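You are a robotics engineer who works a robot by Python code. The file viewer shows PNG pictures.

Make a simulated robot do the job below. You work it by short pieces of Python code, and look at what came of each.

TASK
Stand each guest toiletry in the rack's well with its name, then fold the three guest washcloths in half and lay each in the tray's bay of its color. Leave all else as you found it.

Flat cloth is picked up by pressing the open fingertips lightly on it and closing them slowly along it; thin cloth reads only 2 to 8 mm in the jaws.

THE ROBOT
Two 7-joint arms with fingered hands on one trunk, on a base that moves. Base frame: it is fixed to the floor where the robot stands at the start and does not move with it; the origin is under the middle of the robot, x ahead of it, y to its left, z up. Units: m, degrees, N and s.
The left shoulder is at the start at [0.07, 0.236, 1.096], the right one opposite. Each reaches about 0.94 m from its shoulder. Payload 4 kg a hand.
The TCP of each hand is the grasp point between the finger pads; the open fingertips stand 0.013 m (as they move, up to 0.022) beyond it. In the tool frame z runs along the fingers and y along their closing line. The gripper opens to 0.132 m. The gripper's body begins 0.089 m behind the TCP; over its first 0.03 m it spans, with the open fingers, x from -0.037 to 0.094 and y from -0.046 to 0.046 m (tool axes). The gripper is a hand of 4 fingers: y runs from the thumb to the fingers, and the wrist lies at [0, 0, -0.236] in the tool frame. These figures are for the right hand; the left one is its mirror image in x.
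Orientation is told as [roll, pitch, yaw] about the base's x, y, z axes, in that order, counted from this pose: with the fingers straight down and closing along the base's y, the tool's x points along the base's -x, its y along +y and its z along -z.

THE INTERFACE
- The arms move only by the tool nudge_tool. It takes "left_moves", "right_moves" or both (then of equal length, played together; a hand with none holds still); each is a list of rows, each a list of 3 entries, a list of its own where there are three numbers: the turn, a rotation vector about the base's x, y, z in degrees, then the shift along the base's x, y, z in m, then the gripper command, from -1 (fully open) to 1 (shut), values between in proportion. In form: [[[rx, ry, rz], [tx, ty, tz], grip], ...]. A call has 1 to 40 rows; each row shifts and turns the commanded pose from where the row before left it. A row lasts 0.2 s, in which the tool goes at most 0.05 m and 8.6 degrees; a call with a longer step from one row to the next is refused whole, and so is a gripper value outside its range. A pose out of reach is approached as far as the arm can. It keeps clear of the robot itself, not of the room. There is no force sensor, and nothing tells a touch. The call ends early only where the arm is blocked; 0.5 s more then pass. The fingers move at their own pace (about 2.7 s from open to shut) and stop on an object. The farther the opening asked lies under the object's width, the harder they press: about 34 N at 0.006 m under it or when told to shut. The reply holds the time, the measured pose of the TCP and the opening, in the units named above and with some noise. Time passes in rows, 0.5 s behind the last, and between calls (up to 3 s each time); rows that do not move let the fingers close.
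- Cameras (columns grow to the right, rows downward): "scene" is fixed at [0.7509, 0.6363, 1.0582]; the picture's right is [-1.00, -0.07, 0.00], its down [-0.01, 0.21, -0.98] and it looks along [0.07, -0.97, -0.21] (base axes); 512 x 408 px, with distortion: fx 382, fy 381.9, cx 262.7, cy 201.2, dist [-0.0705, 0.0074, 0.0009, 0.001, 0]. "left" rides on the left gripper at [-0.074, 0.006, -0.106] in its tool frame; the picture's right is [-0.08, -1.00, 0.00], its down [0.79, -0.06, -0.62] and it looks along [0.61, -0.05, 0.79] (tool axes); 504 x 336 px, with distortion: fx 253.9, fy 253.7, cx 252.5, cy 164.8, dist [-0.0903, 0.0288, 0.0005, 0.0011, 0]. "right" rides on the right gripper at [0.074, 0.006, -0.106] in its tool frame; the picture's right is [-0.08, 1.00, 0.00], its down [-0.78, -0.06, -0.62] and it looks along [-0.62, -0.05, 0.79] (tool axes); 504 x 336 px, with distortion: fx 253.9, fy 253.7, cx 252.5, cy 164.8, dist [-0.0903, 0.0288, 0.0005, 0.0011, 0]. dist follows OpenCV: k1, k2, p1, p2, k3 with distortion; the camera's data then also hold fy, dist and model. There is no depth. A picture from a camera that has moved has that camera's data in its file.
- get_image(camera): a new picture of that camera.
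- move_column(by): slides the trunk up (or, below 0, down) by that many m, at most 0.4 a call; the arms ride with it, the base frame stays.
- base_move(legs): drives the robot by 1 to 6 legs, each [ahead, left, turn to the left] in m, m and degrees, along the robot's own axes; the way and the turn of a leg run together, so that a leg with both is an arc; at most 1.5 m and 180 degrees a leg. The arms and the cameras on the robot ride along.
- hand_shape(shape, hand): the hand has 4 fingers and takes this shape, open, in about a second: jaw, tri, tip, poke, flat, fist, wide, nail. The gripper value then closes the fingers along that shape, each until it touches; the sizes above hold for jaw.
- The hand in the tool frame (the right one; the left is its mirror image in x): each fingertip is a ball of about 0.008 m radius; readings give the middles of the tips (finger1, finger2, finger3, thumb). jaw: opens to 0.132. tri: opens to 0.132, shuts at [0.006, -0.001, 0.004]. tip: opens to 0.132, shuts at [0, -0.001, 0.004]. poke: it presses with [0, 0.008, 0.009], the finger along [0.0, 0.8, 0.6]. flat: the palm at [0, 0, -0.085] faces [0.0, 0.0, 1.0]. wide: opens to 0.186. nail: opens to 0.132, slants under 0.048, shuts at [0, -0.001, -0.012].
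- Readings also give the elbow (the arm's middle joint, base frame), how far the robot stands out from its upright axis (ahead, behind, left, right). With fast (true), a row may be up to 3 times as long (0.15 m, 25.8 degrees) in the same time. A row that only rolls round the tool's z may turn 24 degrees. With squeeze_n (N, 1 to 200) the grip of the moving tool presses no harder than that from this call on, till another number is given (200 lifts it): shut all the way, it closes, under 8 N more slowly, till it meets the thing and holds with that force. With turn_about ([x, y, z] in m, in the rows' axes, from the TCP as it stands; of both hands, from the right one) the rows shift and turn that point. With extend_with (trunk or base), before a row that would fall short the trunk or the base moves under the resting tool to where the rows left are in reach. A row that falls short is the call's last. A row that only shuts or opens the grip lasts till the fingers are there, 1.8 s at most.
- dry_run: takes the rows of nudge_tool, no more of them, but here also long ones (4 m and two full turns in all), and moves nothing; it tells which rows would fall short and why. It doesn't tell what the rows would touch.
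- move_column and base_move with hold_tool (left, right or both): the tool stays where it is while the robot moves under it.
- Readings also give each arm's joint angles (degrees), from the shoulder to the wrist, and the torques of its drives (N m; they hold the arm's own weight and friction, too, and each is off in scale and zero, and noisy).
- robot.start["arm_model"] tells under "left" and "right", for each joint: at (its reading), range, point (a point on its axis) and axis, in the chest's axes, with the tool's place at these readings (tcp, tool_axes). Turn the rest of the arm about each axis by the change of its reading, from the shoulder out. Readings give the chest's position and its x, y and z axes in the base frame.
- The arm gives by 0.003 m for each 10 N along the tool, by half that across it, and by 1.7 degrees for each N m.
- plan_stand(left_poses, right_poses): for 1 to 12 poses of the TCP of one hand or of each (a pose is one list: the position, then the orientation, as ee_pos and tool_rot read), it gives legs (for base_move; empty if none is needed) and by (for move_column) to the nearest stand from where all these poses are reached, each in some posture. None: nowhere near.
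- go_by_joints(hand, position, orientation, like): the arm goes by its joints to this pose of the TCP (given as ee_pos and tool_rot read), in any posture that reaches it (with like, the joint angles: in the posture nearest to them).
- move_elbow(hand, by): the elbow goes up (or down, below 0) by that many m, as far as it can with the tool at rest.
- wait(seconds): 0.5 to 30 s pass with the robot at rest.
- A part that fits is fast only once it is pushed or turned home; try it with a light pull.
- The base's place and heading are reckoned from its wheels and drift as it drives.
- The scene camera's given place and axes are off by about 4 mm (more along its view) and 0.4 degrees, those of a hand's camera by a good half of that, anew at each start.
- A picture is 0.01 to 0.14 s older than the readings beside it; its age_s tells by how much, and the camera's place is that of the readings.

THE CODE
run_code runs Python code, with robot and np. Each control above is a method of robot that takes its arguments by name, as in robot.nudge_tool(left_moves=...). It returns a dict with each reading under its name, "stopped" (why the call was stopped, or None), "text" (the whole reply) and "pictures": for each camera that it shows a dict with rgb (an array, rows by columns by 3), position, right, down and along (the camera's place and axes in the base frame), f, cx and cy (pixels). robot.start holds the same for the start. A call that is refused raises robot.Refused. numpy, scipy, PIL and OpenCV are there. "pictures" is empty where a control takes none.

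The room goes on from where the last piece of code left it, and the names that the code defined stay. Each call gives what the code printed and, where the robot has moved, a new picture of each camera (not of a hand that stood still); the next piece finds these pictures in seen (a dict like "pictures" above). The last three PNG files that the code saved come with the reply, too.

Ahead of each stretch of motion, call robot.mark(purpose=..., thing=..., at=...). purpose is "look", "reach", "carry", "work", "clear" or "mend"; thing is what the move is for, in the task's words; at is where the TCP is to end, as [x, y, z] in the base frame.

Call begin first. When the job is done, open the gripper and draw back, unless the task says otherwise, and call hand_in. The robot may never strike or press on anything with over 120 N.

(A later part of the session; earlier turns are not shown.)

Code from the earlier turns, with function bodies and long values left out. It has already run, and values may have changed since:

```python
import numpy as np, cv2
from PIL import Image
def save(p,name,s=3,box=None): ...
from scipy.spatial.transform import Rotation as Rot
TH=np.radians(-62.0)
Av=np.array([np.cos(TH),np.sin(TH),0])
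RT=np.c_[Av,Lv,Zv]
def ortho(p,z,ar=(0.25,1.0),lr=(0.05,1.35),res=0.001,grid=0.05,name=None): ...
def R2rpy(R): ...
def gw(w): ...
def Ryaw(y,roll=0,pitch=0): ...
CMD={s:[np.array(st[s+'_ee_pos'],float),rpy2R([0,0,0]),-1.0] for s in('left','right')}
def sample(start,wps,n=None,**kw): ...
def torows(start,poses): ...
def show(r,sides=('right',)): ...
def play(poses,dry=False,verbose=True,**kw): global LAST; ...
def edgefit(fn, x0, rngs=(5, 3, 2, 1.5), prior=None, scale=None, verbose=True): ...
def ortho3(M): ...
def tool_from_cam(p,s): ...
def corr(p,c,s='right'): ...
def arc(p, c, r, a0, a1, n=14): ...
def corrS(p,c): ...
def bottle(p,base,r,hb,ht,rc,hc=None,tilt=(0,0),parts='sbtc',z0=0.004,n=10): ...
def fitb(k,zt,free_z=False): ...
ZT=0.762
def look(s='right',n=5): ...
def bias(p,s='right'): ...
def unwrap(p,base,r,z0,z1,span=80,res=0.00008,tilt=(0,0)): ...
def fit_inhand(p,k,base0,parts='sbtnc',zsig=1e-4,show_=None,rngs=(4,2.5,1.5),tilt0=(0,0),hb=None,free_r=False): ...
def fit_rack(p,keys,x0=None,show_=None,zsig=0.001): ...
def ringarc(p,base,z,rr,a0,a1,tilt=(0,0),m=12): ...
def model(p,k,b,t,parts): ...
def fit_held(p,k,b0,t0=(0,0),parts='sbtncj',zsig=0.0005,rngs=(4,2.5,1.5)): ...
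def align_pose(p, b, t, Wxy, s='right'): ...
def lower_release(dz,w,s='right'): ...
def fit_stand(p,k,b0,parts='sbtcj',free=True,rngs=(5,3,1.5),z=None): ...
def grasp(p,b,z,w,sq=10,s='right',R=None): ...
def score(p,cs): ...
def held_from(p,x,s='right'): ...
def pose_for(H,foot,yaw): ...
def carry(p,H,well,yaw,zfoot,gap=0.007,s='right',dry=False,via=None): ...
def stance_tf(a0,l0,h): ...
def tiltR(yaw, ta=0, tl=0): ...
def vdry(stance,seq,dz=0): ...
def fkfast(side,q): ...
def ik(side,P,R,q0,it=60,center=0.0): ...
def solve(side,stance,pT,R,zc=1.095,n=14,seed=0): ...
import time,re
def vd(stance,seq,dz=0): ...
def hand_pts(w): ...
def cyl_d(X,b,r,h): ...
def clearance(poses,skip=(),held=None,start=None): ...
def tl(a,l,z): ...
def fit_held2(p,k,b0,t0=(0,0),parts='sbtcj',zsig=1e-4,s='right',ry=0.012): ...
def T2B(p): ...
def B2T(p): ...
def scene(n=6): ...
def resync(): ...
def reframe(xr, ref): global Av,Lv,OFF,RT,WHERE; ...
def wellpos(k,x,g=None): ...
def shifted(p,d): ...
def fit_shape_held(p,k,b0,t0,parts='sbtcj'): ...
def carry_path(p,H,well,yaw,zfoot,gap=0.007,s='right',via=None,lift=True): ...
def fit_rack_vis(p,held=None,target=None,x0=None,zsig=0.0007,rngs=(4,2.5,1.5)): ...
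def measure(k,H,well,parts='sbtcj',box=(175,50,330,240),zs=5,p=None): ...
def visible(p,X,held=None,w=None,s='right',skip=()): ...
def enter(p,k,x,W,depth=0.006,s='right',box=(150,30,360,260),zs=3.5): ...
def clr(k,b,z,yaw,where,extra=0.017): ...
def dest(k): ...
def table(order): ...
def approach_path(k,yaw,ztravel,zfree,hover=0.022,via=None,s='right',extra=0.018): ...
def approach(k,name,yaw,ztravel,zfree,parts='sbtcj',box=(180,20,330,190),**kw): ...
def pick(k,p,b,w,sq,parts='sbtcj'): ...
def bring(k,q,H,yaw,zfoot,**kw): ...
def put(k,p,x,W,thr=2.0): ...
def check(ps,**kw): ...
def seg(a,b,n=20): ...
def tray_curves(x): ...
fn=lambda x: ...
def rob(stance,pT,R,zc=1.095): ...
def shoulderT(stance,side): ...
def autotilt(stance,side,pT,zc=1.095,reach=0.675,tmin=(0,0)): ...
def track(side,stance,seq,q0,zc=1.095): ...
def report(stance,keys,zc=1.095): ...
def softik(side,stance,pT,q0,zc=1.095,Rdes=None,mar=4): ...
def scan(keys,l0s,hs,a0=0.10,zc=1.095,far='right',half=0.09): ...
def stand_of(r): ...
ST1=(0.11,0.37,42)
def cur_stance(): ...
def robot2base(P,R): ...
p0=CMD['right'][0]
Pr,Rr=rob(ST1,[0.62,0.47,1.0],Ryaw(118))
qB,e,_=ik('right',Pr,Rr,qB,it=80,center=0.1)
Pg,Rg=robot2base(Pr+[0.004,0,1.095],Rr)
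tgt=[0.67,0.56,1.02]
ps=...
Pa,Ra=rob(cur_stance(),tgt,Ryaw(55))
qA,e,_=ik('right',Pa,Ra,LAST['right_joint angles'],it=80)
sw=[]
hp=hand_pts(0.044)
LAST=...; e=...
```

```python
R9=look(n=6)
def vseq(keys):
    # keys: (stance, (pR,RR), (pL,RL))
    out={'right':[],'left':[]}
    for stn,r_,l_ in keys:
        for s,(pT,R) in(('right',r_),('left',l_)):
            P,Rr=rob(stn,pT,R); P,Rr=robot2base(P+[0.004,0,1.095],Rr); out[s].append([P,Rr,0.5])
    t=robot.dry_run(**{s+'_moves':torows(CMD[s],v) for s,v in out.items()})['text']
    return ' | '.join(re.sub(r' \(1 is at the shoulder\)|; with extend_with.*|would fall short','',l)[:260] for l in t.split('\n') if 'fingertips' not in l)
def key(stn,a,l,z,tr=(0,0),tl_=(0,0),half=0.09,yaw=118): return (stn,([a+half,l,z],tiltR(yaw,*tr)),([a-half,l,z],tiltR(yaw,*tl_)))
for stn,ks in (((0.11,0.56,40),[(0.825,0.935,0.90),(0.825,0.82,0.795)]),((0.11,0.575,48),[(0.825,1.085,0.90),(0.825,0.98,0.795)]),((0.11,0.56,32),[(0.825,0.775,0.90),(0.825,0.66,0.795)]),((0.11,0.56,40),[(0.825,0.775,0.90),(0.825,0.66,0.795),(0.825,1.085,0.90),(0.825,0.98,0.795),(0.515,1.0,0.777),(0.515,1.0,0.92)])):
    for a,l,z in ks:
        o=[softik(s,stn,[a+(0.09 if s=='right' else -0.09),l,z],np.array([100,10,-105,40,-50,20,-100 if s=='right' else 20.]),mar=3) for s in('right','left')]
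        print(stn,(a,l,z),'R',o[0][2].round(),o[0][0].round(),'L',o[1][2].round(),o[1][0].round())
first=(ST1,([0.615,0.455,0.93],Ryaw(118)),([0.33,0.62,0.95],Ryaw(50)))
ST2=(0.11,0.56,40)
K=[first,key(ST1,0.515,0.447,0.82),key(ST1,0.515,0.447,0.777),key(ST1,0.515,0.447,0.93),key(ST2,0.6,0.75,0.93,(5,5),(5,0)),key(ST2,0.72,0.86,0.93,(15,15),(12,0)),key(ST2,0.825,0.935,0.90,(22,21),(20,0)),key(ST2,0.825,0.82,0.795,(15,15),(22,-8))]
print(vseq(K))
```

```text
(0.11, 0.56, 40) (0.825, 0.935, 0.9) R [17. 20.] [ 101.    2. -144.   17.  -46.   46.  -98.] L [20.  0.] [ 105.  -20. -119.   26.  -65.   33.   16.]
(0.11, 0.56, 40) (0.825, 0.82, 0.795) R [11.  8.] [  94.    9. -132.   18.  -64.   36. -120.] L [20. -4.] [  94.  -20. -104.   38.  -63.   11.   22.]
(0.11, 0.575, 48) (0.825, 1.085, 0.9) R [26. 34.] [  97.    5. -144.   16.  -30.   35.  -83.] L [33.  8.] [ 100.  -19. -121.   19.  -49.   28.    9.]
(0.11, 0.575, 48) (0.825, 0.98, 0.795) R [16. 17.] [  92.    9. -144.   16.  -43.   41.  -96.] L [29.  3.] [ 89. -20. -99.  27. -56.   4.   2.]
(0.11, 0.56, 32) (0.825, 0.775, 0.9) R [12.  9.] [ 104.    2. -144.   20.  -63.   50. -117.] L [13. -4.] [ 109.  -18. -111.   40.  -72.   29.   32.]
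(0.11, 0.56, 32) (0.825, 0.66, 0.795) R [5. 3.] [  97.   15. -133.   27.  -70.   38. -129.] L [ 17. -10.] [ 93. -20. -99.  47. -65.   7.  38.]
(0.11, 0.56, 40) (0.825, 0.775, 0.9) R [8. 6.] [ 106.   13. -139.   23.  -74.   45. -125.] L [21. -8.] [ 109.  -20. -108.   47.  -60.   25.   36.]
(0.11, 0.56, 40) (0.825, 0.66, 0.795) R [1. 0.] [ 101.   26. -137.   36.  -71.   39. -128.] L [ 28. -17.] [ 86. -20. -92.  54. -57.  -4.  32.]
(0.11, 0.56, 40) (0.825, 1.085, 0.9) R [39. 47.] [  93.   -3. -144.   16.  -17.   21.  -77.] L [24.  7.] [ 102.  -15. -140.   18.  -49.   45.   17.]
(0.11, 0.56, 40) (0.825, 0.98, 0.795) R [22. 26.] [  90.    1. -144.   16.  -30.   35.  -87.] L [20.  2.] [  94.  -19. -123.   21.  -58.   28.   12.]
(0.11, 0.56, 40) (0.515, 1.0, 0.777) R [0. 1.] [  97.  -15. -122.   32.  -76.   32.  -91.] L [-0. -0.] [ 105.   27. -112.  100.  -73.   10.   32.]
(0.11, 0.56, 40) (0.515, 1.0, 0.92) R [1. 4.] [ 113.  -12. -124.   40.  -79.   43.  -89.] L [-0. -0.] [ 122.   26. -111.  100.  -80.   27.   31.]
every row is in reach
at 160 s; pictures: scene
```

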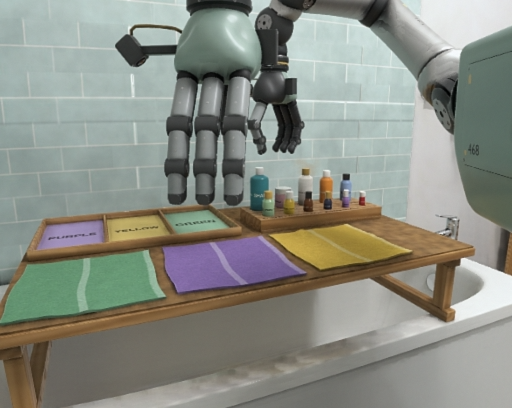

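```python
ST3=(0.11,0.575,48);ST4=(0.11,0.48,38)
K0=[first,key(ST1,0.515,0.447,0.85)]
print('purple',vseq(K0+[key(ST3,0.515,0.725,0.85),key(ST3,0.515,0.725,0.777),key(ST3,0.515,0.725,0.93),key(ST3,0.68,0.93,0.93,(12,16),(15,4)),key(ST3,0.825,1.085,0.90,(28,36),(35,10)),key(ST3,0.825,1.04,0.84,(24,28),(33,7)),key(ST3,0.825,0.98,0.795,(19,20),(31,3))]))
print('green',vseq(K0+[key(ST3,0.515,1.0,0.85),key(ST3,0.515,1.0,0.777),key(ST3,0.515,1.0,0.92,(2,4)),key(ST4,0.6,0.85,0.92,(6,6),(5,0)),key(ST4,0.825,0.775,0.90,(18,16),(19,-2)),key(ST4,0.825,0.72,0.84,(15,13),(20,-4)),key(ST4,0.825,0.66,0.795,(12,10),(21,-7))]))
```

```text
purple every row is in reach
green every row is in reach
at 160 s; pictures: scene
```

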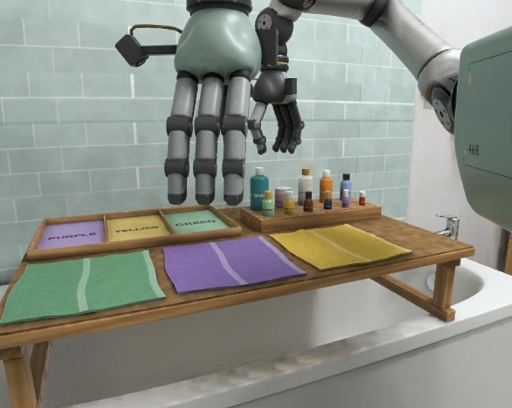

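```python
def drive(stn):
    global LAST
    a,l,h=cur_stance(); d=np.array([stn[0]-a,stn[1]-l]); dh=stn[2]-h; hm=np.radians(h+dh/2)
    leg=[float(d[0]*np.cos(hm)+d[1]*np.sin(hm)),float(-d[0]*np.sin(hm)+d[1]*np.cos(hm)),float(dh)]
    old=LAST['robot x, y, heading']
    r=robot.base_move(legs=[leg]);LAST=r;print(leg,'stopped',r['stopped'],'t',r['time_s'],'now',np.round(cur_stance(),3))
    if r['stopped']: print(r['text'][:400])
    new=r['robot x, y, heading']; Rz=Rot.from_rotvec([0,0,np.radians(new[2]-old[2])]).as_matrix()
    for s in CMD:
        CMD[s][0]=np.array([new[0],new[1],0])+Rz@(CMD[s][0]-[old[0],old[1],0]);CMD[s][1]=Rz@CMD[s][1]
    return r
robot.mark(purpose='reach',thing='yellow washcloth',at=list(tl(0.605,0.445,0.777)))
r=drive(ST1);show(r,('right','left'))
R10=look(n=6);L10=look('left',6);S10=scene(6)
i1=ortho(R10,ZT+0.004,(0.33,0.80),(0.25,0.9),0.0007,grid=0.05);i2=ortho(S10,ZT+0.004,(0.33,0.80),(0.25,0.9),0.0007,grid=0.05)
Image.fromarray(np.hstack([i1,i2])).save('a.png')
```

```text
[0.041751762761581906, -0.03178690957076279, -19.204096597634752] stopped None t 161.8 now [ 0.108  0.372 41.404]
t 161.8 stopped None
right pos [ 0.7004 -0.3309  1.0002] T [0.6181 0.464  1.0002] rot [0.2, 0.1, 117.6] w 0.0445 err [-0.0032 -0.0008  0.0002] 
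  q [152.8, 43.2, -132.1, 117.0, -77.3, 39.9, -76.5] tau [12.34, -4.38, 4.69, -5.22, 0.0, -0.11, 0.0] elbow [0.4171, -0.4255, 1.3247] 
  tips [[0.0222, 0.0294, 0.0054], [0.0002, 0.0305, 0.0039], [-0.0231, 0.0303, 0.0052], [-0.0004, -0.0323, 0.0031]]
left pos [0.8752 0.0621 1.0039] T [0.3531 0.8028 1.0039] rot [0.0, 0.2, -20.8] w 0.1316 err [-0.0013  0.0011  0.0006] 
  q [143.7, 29.4, -121.1, 110.6, -73.2, 41.9, -105.4] tau [14.35, -1.51, 4.74, -6.25, 0.08, -0.26, 0.3] elbow [0.7669, 0.3409, 1.3393] 
  tips [[-0.0222, 0.0736, 0.0057], [0.0008, 0.0744, 0.0055], [0.0225, 0.0744, 0.0046], [-0.0005, -0.0759, 0.0037]]
at 162 s; pictures: scene, right, left, a.png
```

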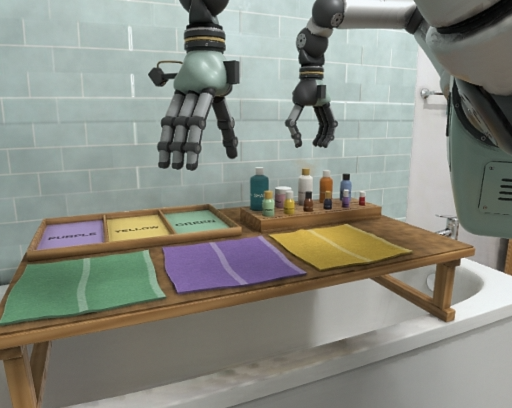

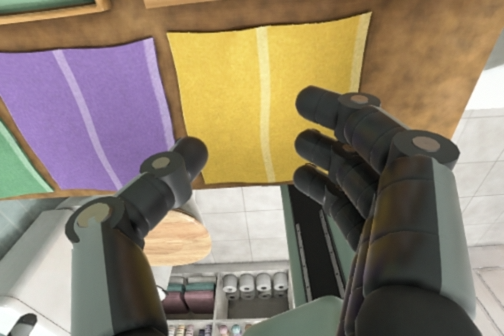

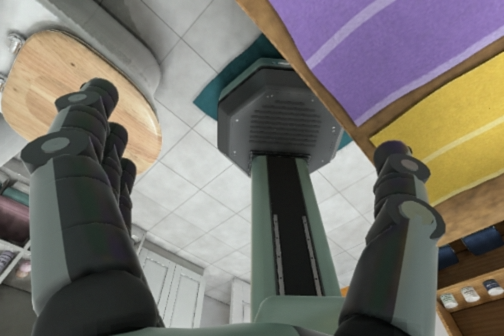

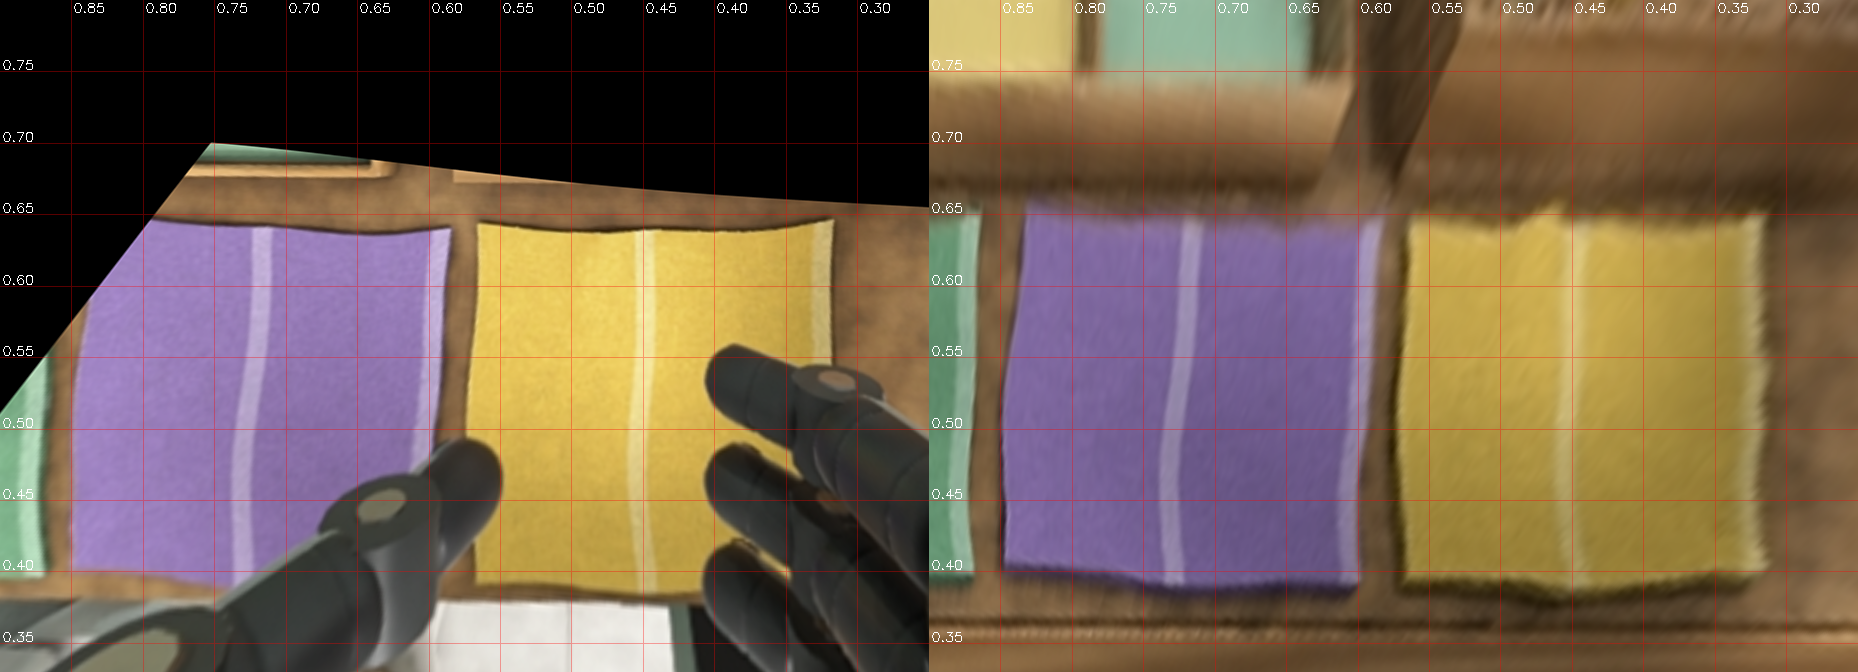

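```python
import inspect
S=scene(3); R=look('right',3); L=look('left',3)
save(S,'s.png',2); save(R,'r.png',2); save(L,'l.png',2)
```

```text
at 162 s; pictures: s.png, r.png, l.png
```

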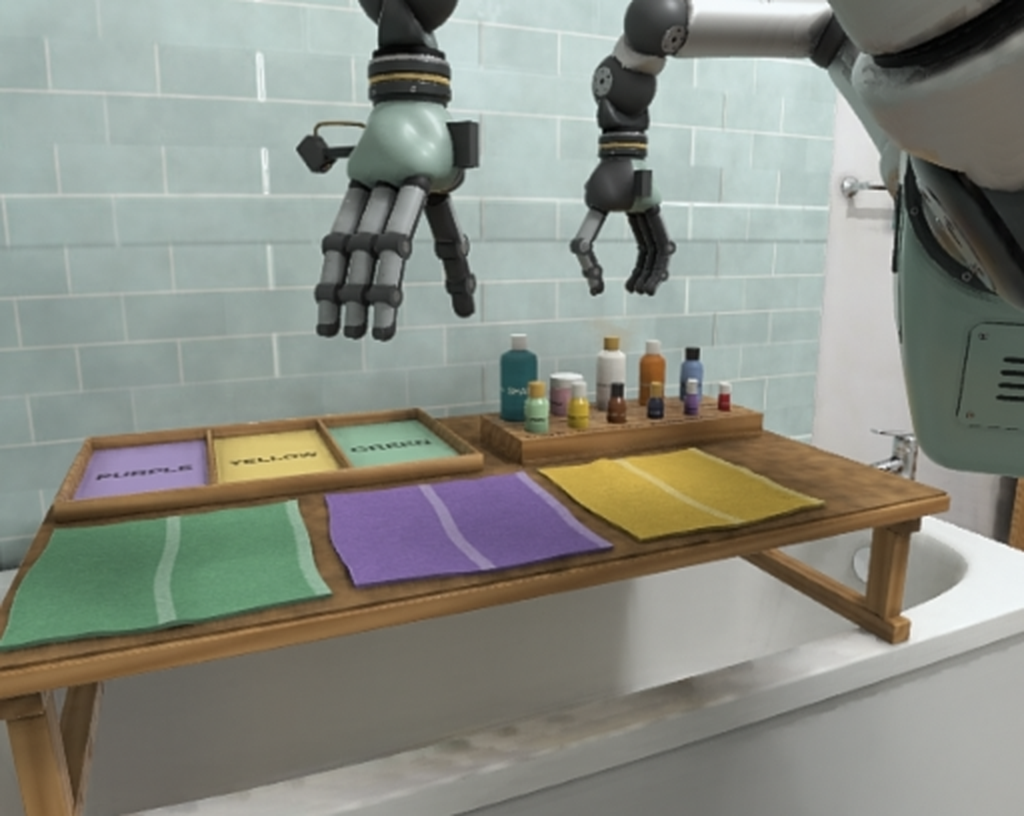

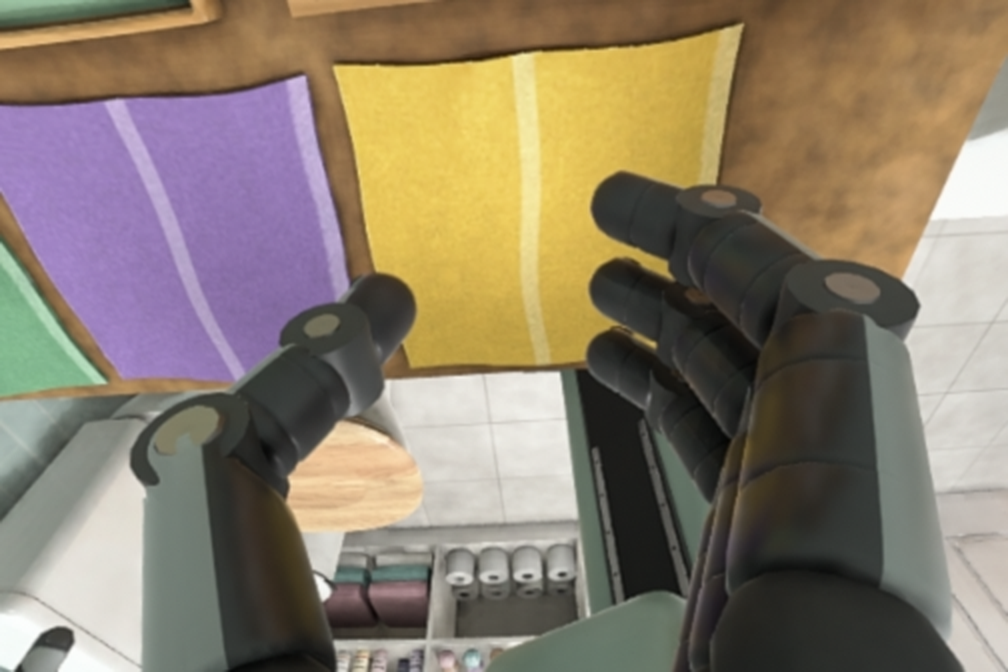

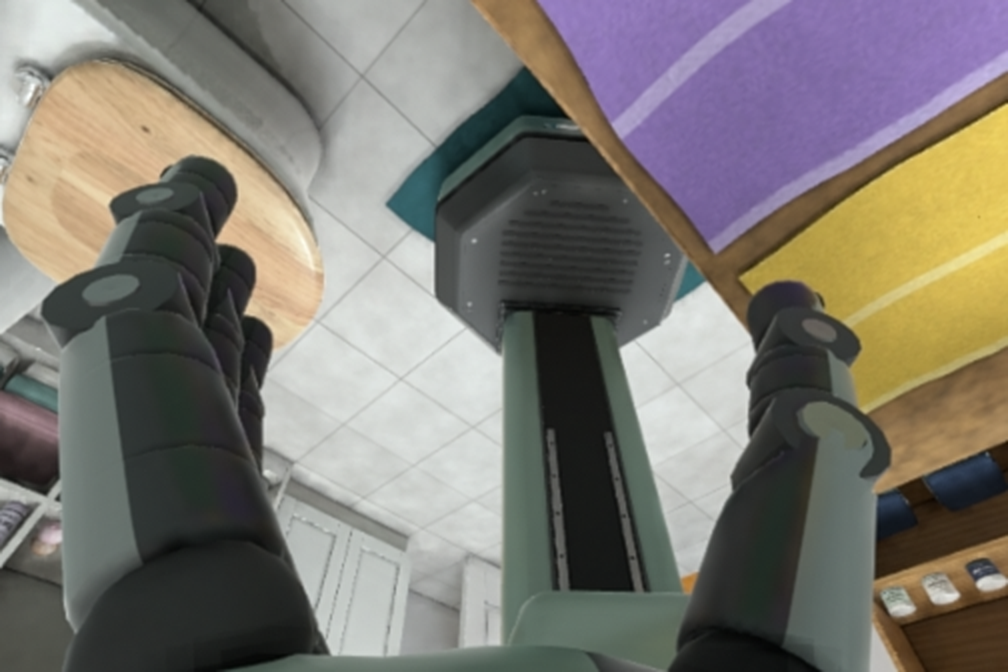

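```python
R11=look('right',8)
ortho(R11,0.766,(0.34,0.72),(0.27,0.90),0.0006,0.05,'o.png')
for s in CMD: print(s,B2T(CMD[s][0]),R2rpy(CMD[s][1]),CMD[s][2])
P,Rr=tool_from_cam(R11,'right'); print(B2T(P),R2rpy(Rr))
L11=look('left',8);P,Rr=tool_from_cam(L11,'left'); print(B2T(P),R2rpy(Rr))
ortho(L11,0.766,(0.34,0.72),(0.27,0.90),0.0006,0.05,'o2.png')
```

```text
left [0.3547 0.8035 1.0033] [  0.1185   0.1189 -20.6521] -1.0
right [0.6188 0.4672 1.    ] [  0.    0.  117.4] 0.33333333333333337
[0.6192 0.4632 1.0016] [  0.1736   0.053  117.595 ]
[0.3544 0.8002 1.0032] [ -0.0039   0.0985 -20.6468]
at 162 s; pictures: o.png, o2.png
```

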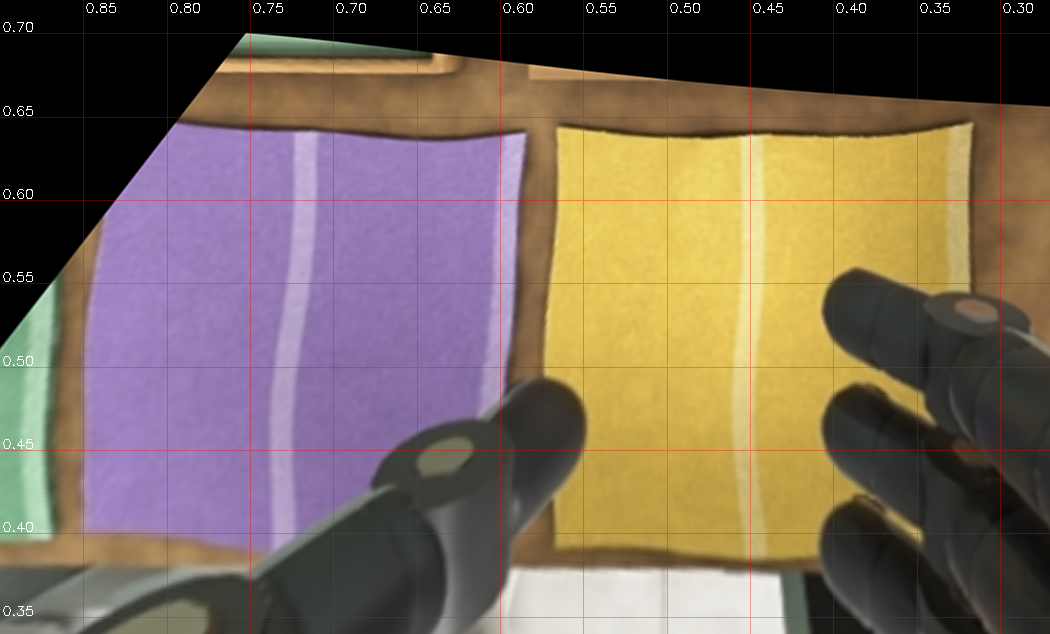

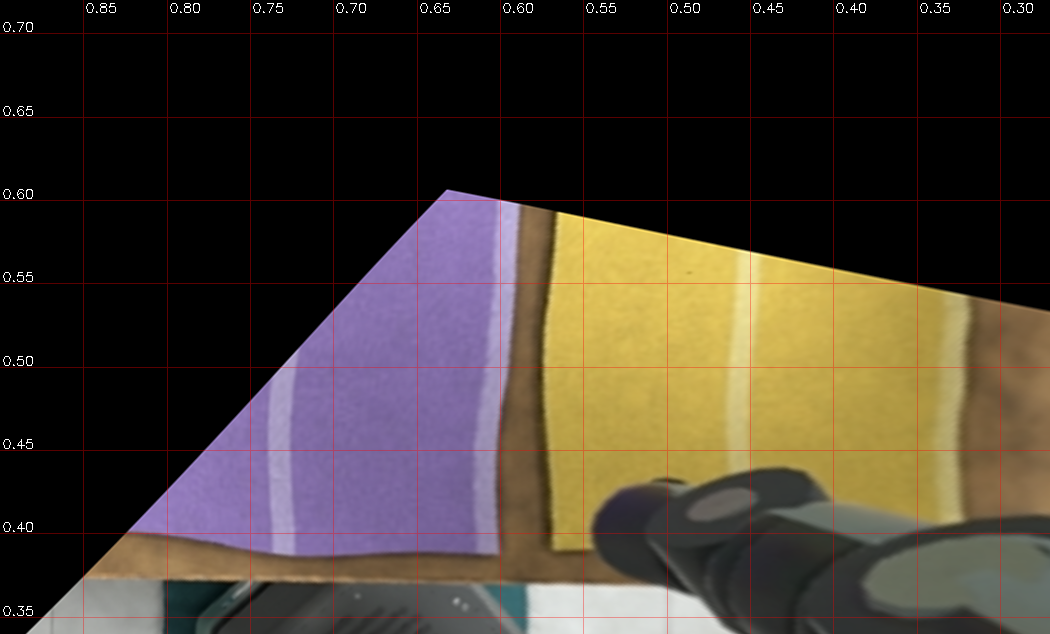

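```python
resync()
print(LAST['right_fingertips'],LAST['right_ee_pos'],LAST['right_grip_width'])
print(LAST['left_fingertips'],LAST['left_ee_pos'],LAST['left_grip_width'])
RC=tiltR(118,0,0)
g44=gw(0.044)
wl=[dict(p=tl(0.34,0.62,0.95),R=Ryaw(50),g=g44,v=0.2,b=0.08),dict(p=tl(0.425,0.447,0.87),R=RC,g=g44,v=0.2,b=0.03),dict(p=tl(0.425,0.447,0.805),R=RC,g=g44,v=0.1)]
wr=[dict(p=tl(0.598,0.443,0.92),R=RC,g=g44,v=0.12,b=0.03),dict(p=tl(0.598,0.443,0.805),R=RC,g=g44,v=0.1)]
pl=sample(CMD['left'],wl); pr=sample(CMD['right'],wr,n=len(pl)); print(len(pl))
play({'right':pr,'left':pl},dry=True)
print(clearance(pr))
for p in pl: print(B2T(p[0]),np.round(R2rpy(p[1]),1))
```

```text
[[0.0222, 0.0294, 0.0054], [0.0002, 0.0305, 0.0039], [-0.0231, 0.0303, 0.0052], [-0.0004, -0.0323, 0.0031]] [0.7004, -0.3309, 1.0002] 0.0445
[[-0.0222, 0.0736, 0.0057], [0.0008, 0.0744, 0.0055], [0.0225, 0.0744, 0.0046], [-0.0005, -0.0759, 0.0037]] [0.8752, 0.0621, 1.0039] 0.1316
24
24 rows: every row is in reach
left fingertips at the last pose, as now bent (base frame): [[0.52, -0.182, 0.801], [0.531, -0.203, 0.801], [0.541, -0.223, 0.801], [0.663, -0.133, 0.802]]
right fingertips at the last pose, as now bent (base frame): [[0.658, -0.358, 0.798], [0.647, -0.338, 0.798], [0.636, -0.317, 0.798], [0.702, -0.308, 0.801]]
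{}
[0.354  0.7949 1.0017] [ -0.    0.1 -18.6]
[0.353  0.7831 0.9982] [  0.    0.1 -13.9]
[0.3516 0.7651 0.9929] [ 0.   0.1 -6.9]
[0.3501 0.7459 0.9872] [0.  0.1 0.6]
[0.3485 0.7268 0.9815] [0.  0.1 8.1]
[0.347  0.7076 0.9759] [ 0.   0.  15.6]
[0.3456 0.6885 0.9702] [ 0.   0.  23.2]
[0.3452 0.6694 0.9642] [ 0.   0.  30.7]
[0.346  0.6504 0.9579] [ 0.   0.  38.2]
[0.3482 0.6315 0.9513] [ 0.   0.  45.7]
[0.3518 0.6124 0.9441] [ 0.   0.  53.2]
[0.357  0.593  0.9364] [ 0.   0.  60.7]
[0.3637 0.5737 0.9283] [ 0.   0.  68.2]
[0.3722 0.5545 0.9197] [ 0.   0.  75.8]
[0.3816 0.5354 0.9109] [ 0.   0.  83.3]
[0.391  0.5162 0.902 ] [ 0.   0.  90.8]
[0.4004 0.4971 0.8932] [ 0.   0.  98.3]
[0.4098 0.478  0.8843] [  0.    0.  105.8]
[0.4172 0.4628 0.8761] [  0.    0.  113.1]
[0.4204 0.4565 0.87  ] [  0.   0. 118.]
[0.4244 0.4483 0.8526] [  0.   0. 118.]
[0.425 0.447 0.833] [  0.   0. 118.]
[0.425  0.447  0.8138] [  0.   0. 118.]
[0.425 0.447 0.805] [  0.   0. 118.]
at 162 s; pictures: scene
```

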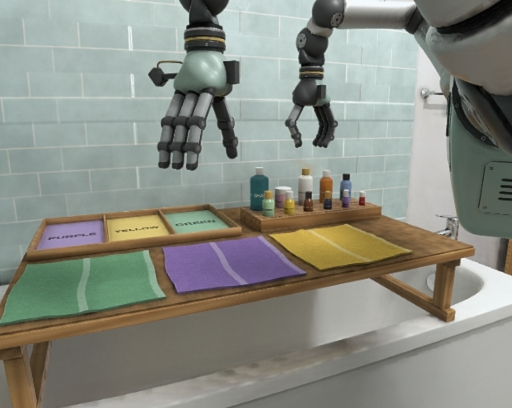

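```python
print(clearance([[tl(0.598,0.443,0.776),RC,g44]]))
robot.mark(purpose='reach',thing='yellow washcloth',at=[float(x) for x in tl(0.598,0.443,0.777)])
r=play({'right':pr,'left':pl})
R12=look('right',6);L12=look('left',6);S12=scene(3)
for s,p in(('right',R12),('left',L12)): print(s,bias(p,s),B2T(tool_from_cam(p,s)[0]))
save(S12,'s.png',4,(230,120,450,300)); save(R12,'r.png',2); save(L12,'l.png',2)
```

```text
{}
t 166.9 stopped None
right pos [ 0.6737 -0.3242  0.8027] T [0.5996 0.4436 0.8027] rot [-0.3, 0.1, 118.0] w 0.0445 err [ 0.0012 -0.0012 -0.0023] 
  q [124.3, 53.3, -128.4, 128.9, -69.9, 8.9, -68.1] tau [14.22, -3.82, 5.73, -1.7, 0.17, -0.06, 0.08] elbow [0.4538, -0.4848, 1.2073] 
  tips [[0.0222, 0.0294, 0.0054], [0.0002, 0.0305, 0.0039], [-0.0231, 0.0303, 0.0052], [-0.0004, -0.0323, 0.0031]]
left pos [ 0.5945 -0.1691  0.8045] T [0.4255 0.4464 0.8045] rot [0.0, -0.2, 118.0] w 0.0434 err [-0.0003 -0.0007 -0.0005] 
  q [114.4, -17.3, -101.7, 107.5, -64.8, 16.5, 84.8] tau [12.79, 6.23, 5.77, -2.73, 0.03, -0.24, 0.3] elbow [0.7608, 0.0441, 1.2228] 
  tips [[-0.0225, 0.0307, 0.0048], [-0.0003, 0.03, 0.005], [0.0229, 0.0304, 0.0049], [0.0007, -0.0314, 0.0045]]
right (array([ 0.0007, -0.0018, -0.0012]), array([ 0.0016, -0.1271,  0.1548])) [0.5999 0.4427 0.8038]
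left (array([ 0.0014, -0.0018, -0.0025]), array([ 0.1858, -0.0257,  0.1162])) [0.4273 0.4474 0.8025]
at 167 s; pictures: scene, right, left, s.png, r.png, l.png
```

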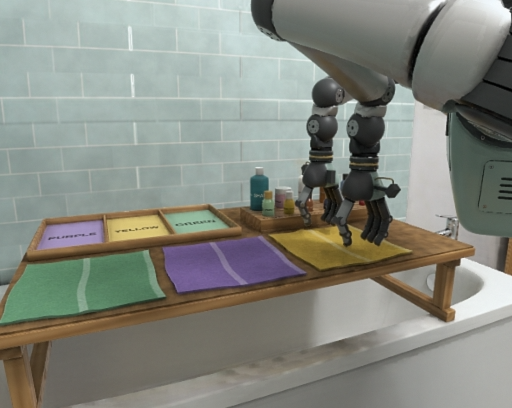

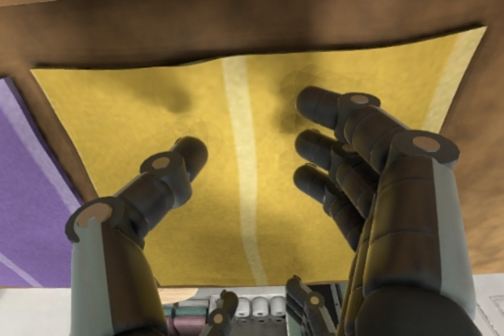

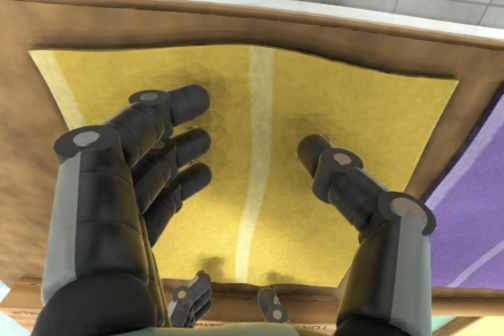

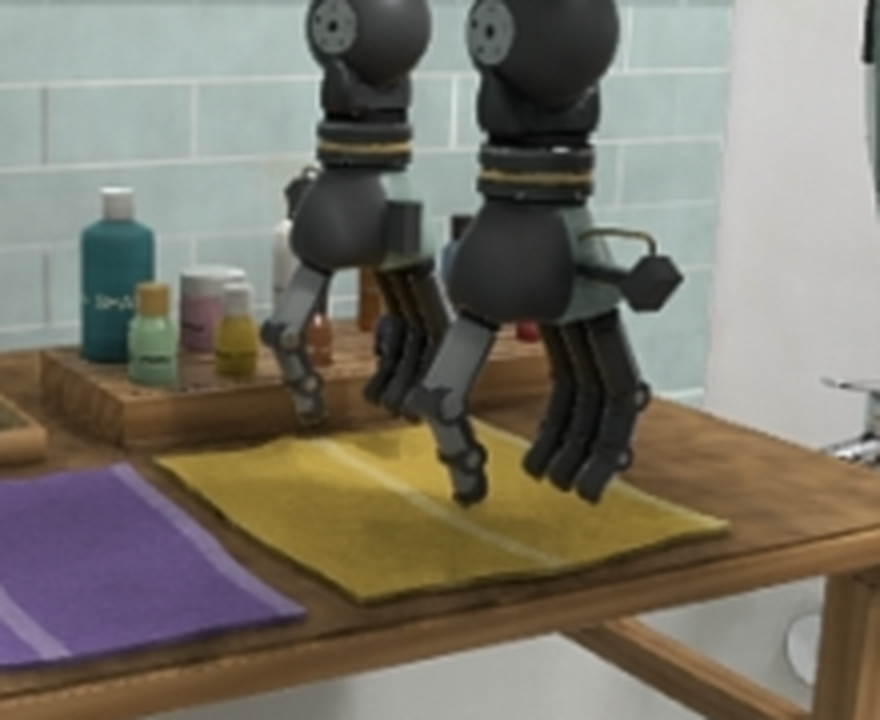

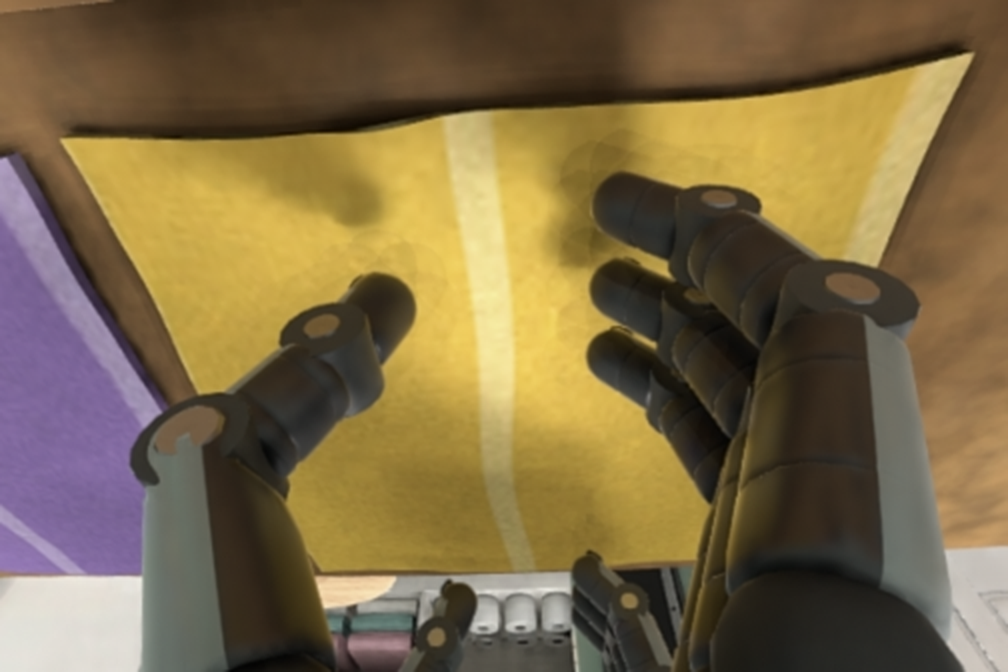

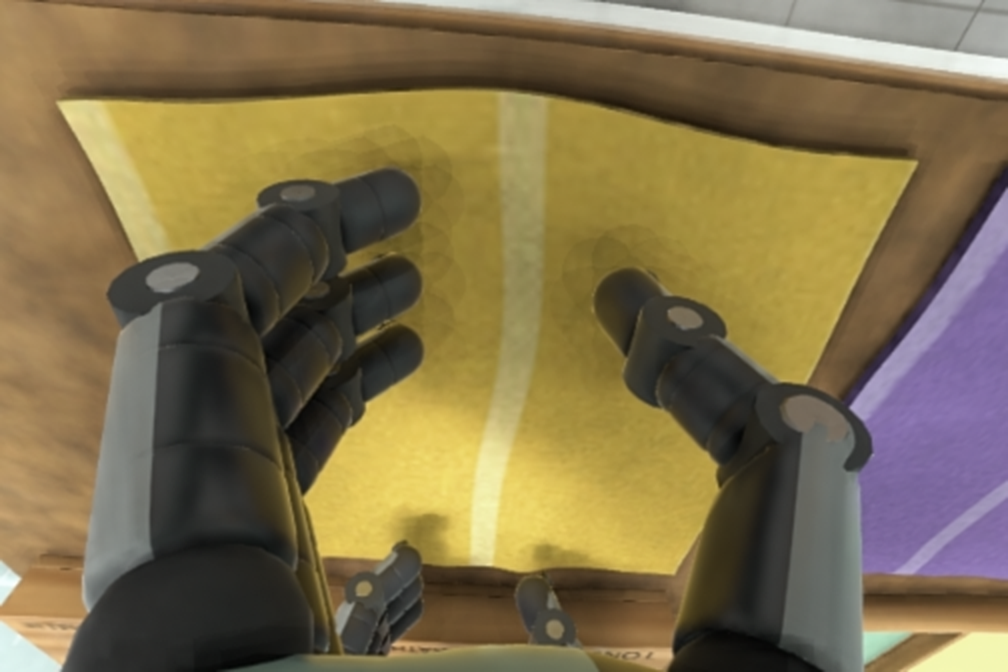

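```python
a=ortho(R12,0.766,(0.36,0.68),(0.29,0.60),0.0005,0.025); b=ortho(L12,0.766,(0.36,0.68),(0.29,0.60),0.0005,0.025)
Image.fromarray(np.hstack([a,b])).save('o.png')
```

```text
at 167 s; pictures: o.png
```

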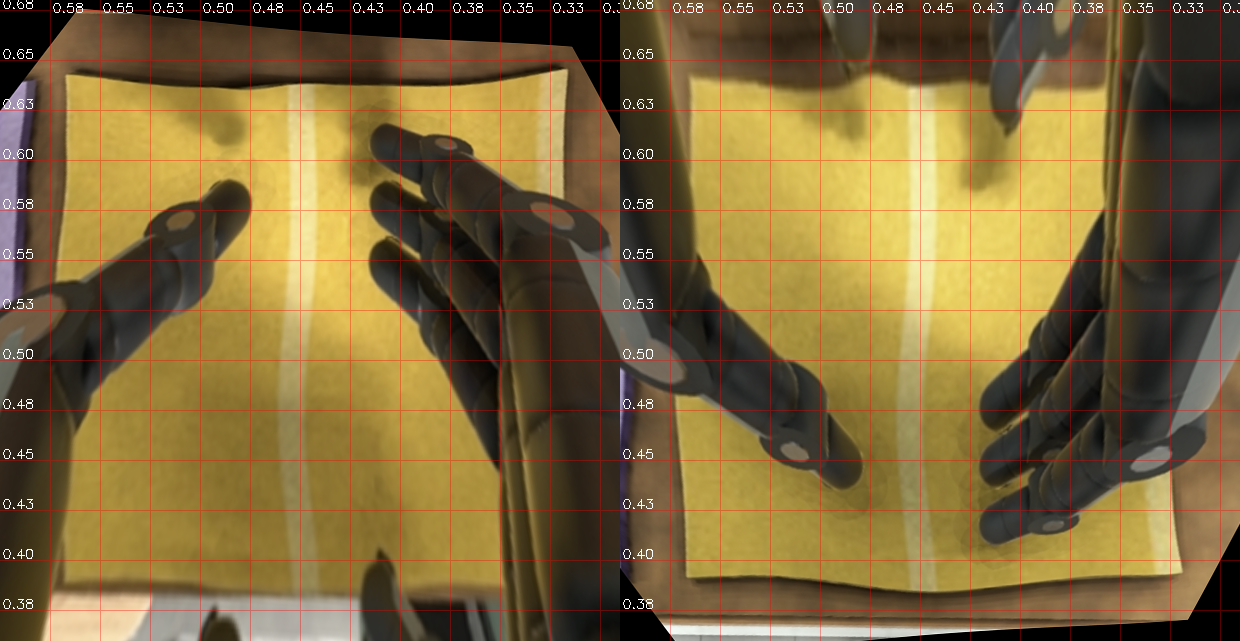

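```python
RP=Rot.from_rotvec(np.radians(0.0)*Av).as_matrix()@RC
pr=sample(CMD['right'],[dict(p=tl(0.597,0.443,0.778),R=RC,v=0.04)]); pl=sample(CMD['left'],[dict(p=tl(0.424,0.445,0.778),R=RC,v=0.04)],n=len(pr))
print(len(pr))
r=play({'right':pr,'left':pl})
R13=look('right',6);L13=look('left',6);S13=scene(3)
for s,p in(('right',R13),('left',L13)): print(s,bias(p,s),B2T(tool_from_cam(p,s)[0]))
save(S13,'s.png',5,(250,170,430,290)); save(R13,'r.png',2); save(L13,'l.png',2)
```

```text
4
t 168.3 stopped None
right pos [ 0.6731 -0.3242  0.7773] T [0.5993 0.443  0.7773] rot [-0.3, 0.1, 118.0] w 0.0445 err [ 0.0011 -0.0021 -0.0007] 
  q [120.6, 52.8, -129.3, 127.9, -67.9, 5.4, -68.6] tau [13.28, -3.28, 5.18, -1.19, 0.15, 0.0, 0.08] elbow [0.4665, -0.486, 1.1962] 
  tips [[0.0222, 0.0294, 0.0054], [0.0002, 0.0305, 0.0039], [-0.0231, 0.0303, 0.0052], [-0.0004, -0.0323, 0.0031]]
left pos [ 0.5943 -0.1689  0.7785] T [0.4252 0.4463 0.7785] rot [0.1, -0.2, 118.0] w 0.0434 err [ 0.0018 -0.0004  0.0005] 
  q [111.7, -18.6, -104.5, 106.8, -63.5, 13.6, 84.6] tau [12.66, 5.75, 4.93, -3.07, 0.06, -0.41, 0.34] elbow [0.7589, 0.0374, 1.2078] 
  tips [[-0.0225, 0.0307, 0.0048], [-0.0003, 0.03, 0.005], [0.0229, 0.0304, 0.0049], [0.0007, -0.0314, 0.0045]]
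right (array([ 0.0011, -0.0024,  0.0004]), array([ 0.0189, -0.1307,  0.0748])) [0.5996 0.4429 0.7784]
left (array([ 0.0019, -0.0013, -0.0002]), array([ 0.0826,  0.2113, -0.0385])) [0.4261 0.446  0.7778]
at 168 s; pictures: scene, right, left, s.png, r.png, l.png
```

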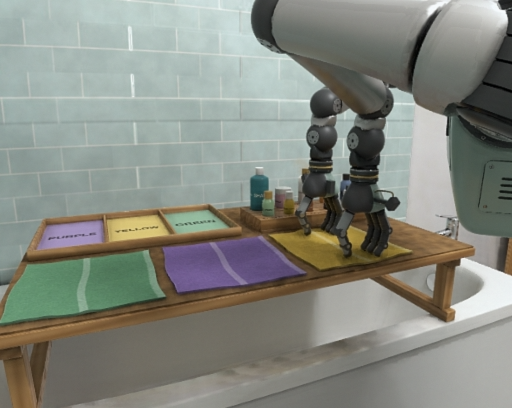

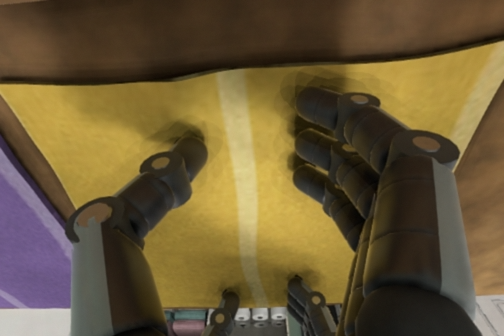

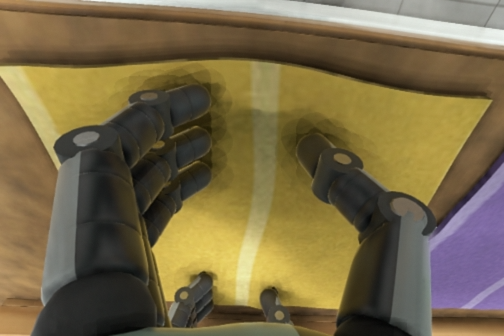

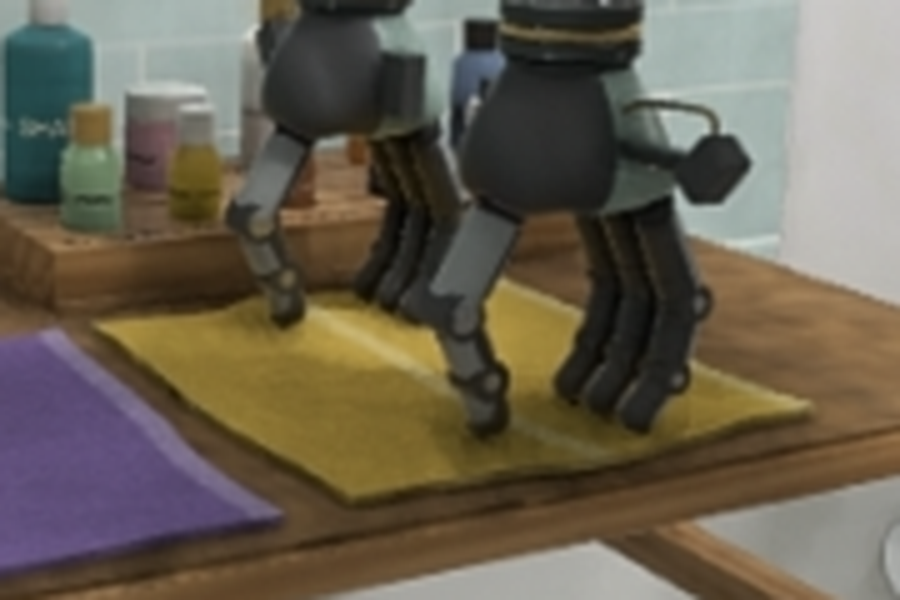

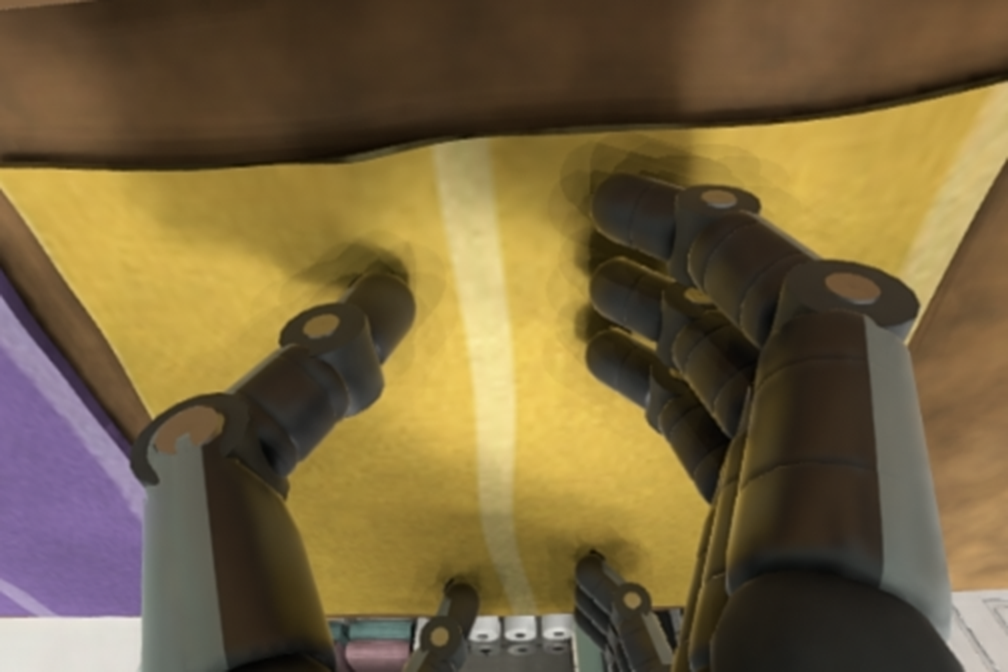

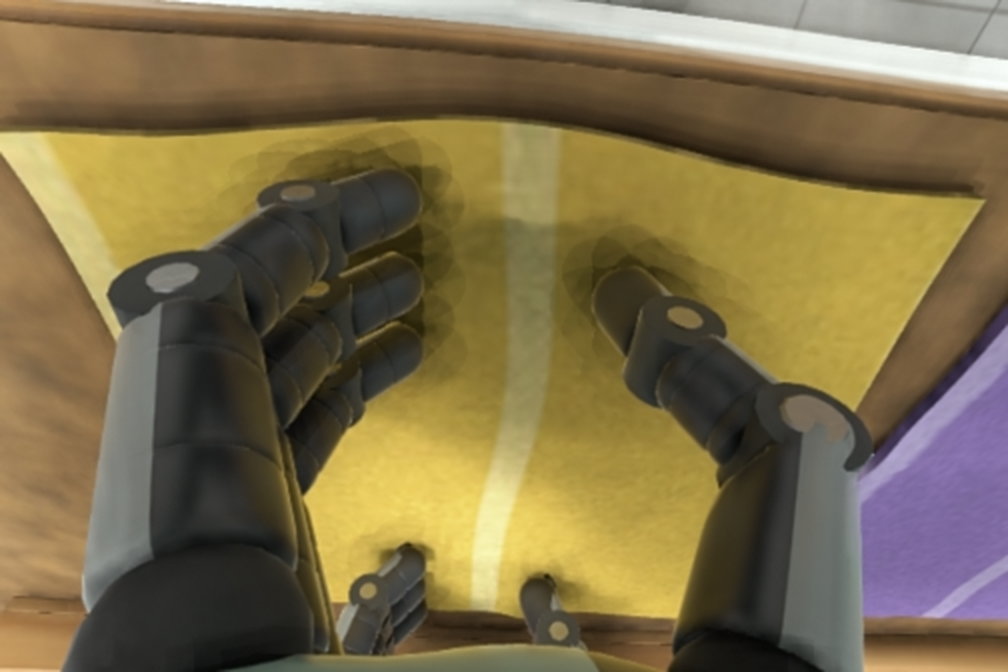

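```python
def pinch(dz=-0.002,w0=0.044,step=0.0055,sq=20):
    ps={}
    for s in('right','left'):
        P,R,g=CMD[s]; P=P+[0,0,dz]; ps[s]=[[P,R,g]] if dz else []
        for w in np.arange(w0-step,-1e-6,-step): ps[s].append([P,R,gw(max(w,0))])
        ps[s].append([P,R,1.0])
    return play(ps,squeeze_n=sq)
robot.mark(purpose='work',thing='yellow washcloth',at=[float(x) for x in tl(0.597,0.443,0.776)])
r=pinch()
R14=look('right',6);L14=look('left',6);S14=scene(3)
for s,p in(('right',R14),('left',L14)): print(s,bias(p,s),B2T(tool_from_cam(p,s)[0]))
save(S14,'s.png',5,(250,170,430,290)); save(R14,'r.png',2); save(L14,'l.png',2)
```

```text
t 171.4 stopped None
right pos [ 0.6732 -0.3233  0.776 ] T [0.5986 0.4435 0.776 ] rot [-0.2, 0.1, 118.0] w 0.0072 err [ 0.0012 -0.0012  0.    ] 
  q [120.3, 52.8, -129.3, 128.0, -67.8, 5.1, -68.6] tau [13.3, -2.55, 5.06, -1.39, 0.66, -0.23, 0.03] elbow [0.4615, -0.489, 1.1973] 
  tips [[0.0231, 0.0038, 0.0012], [-0.0005, 0.0138, 0.0044], [-0.0226, 0.0066, 0.0034], [-0.0002, -0.0018, -0.001]]
left pos [ 0.5945 -0.1689  0.7764] T [0.4253 0.4465 0.7764] rot [0.1, -0.1, 117.9] w 0.0034 err [ 0.002  -0.0004  0.0004] 
  q [111.6, -18.6, -104.7, 106.7, -63.4, 13.4, 84.4] tau [12.56, 5.09, 4.28, -2.55, -0.14, 0.22, 0.36] elbow [0.7592, 0.0353, 1.2046] 
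  tips [[-0.0229, 0.0011, 0.0014], [0.0006, 0.0111, 0.0047], [0.0223, 0.0063, 0.0031], [0.0001, 0.0002, -0.0019]]
right (array([-0.0001, -0.0017,  0.0011]), array([-0.0744, -0.1009,  0.1521])) [0.5985 0.4421 0.7771]
left (array([ 0.0029, -0.0021,  0.0003]), array([ 0.0025,  0.0268, -0.1328])) [0.4272 0.4466 0.7763]
at 171 s; pictures: scene, right, left, s.png, r.png, l.png
```

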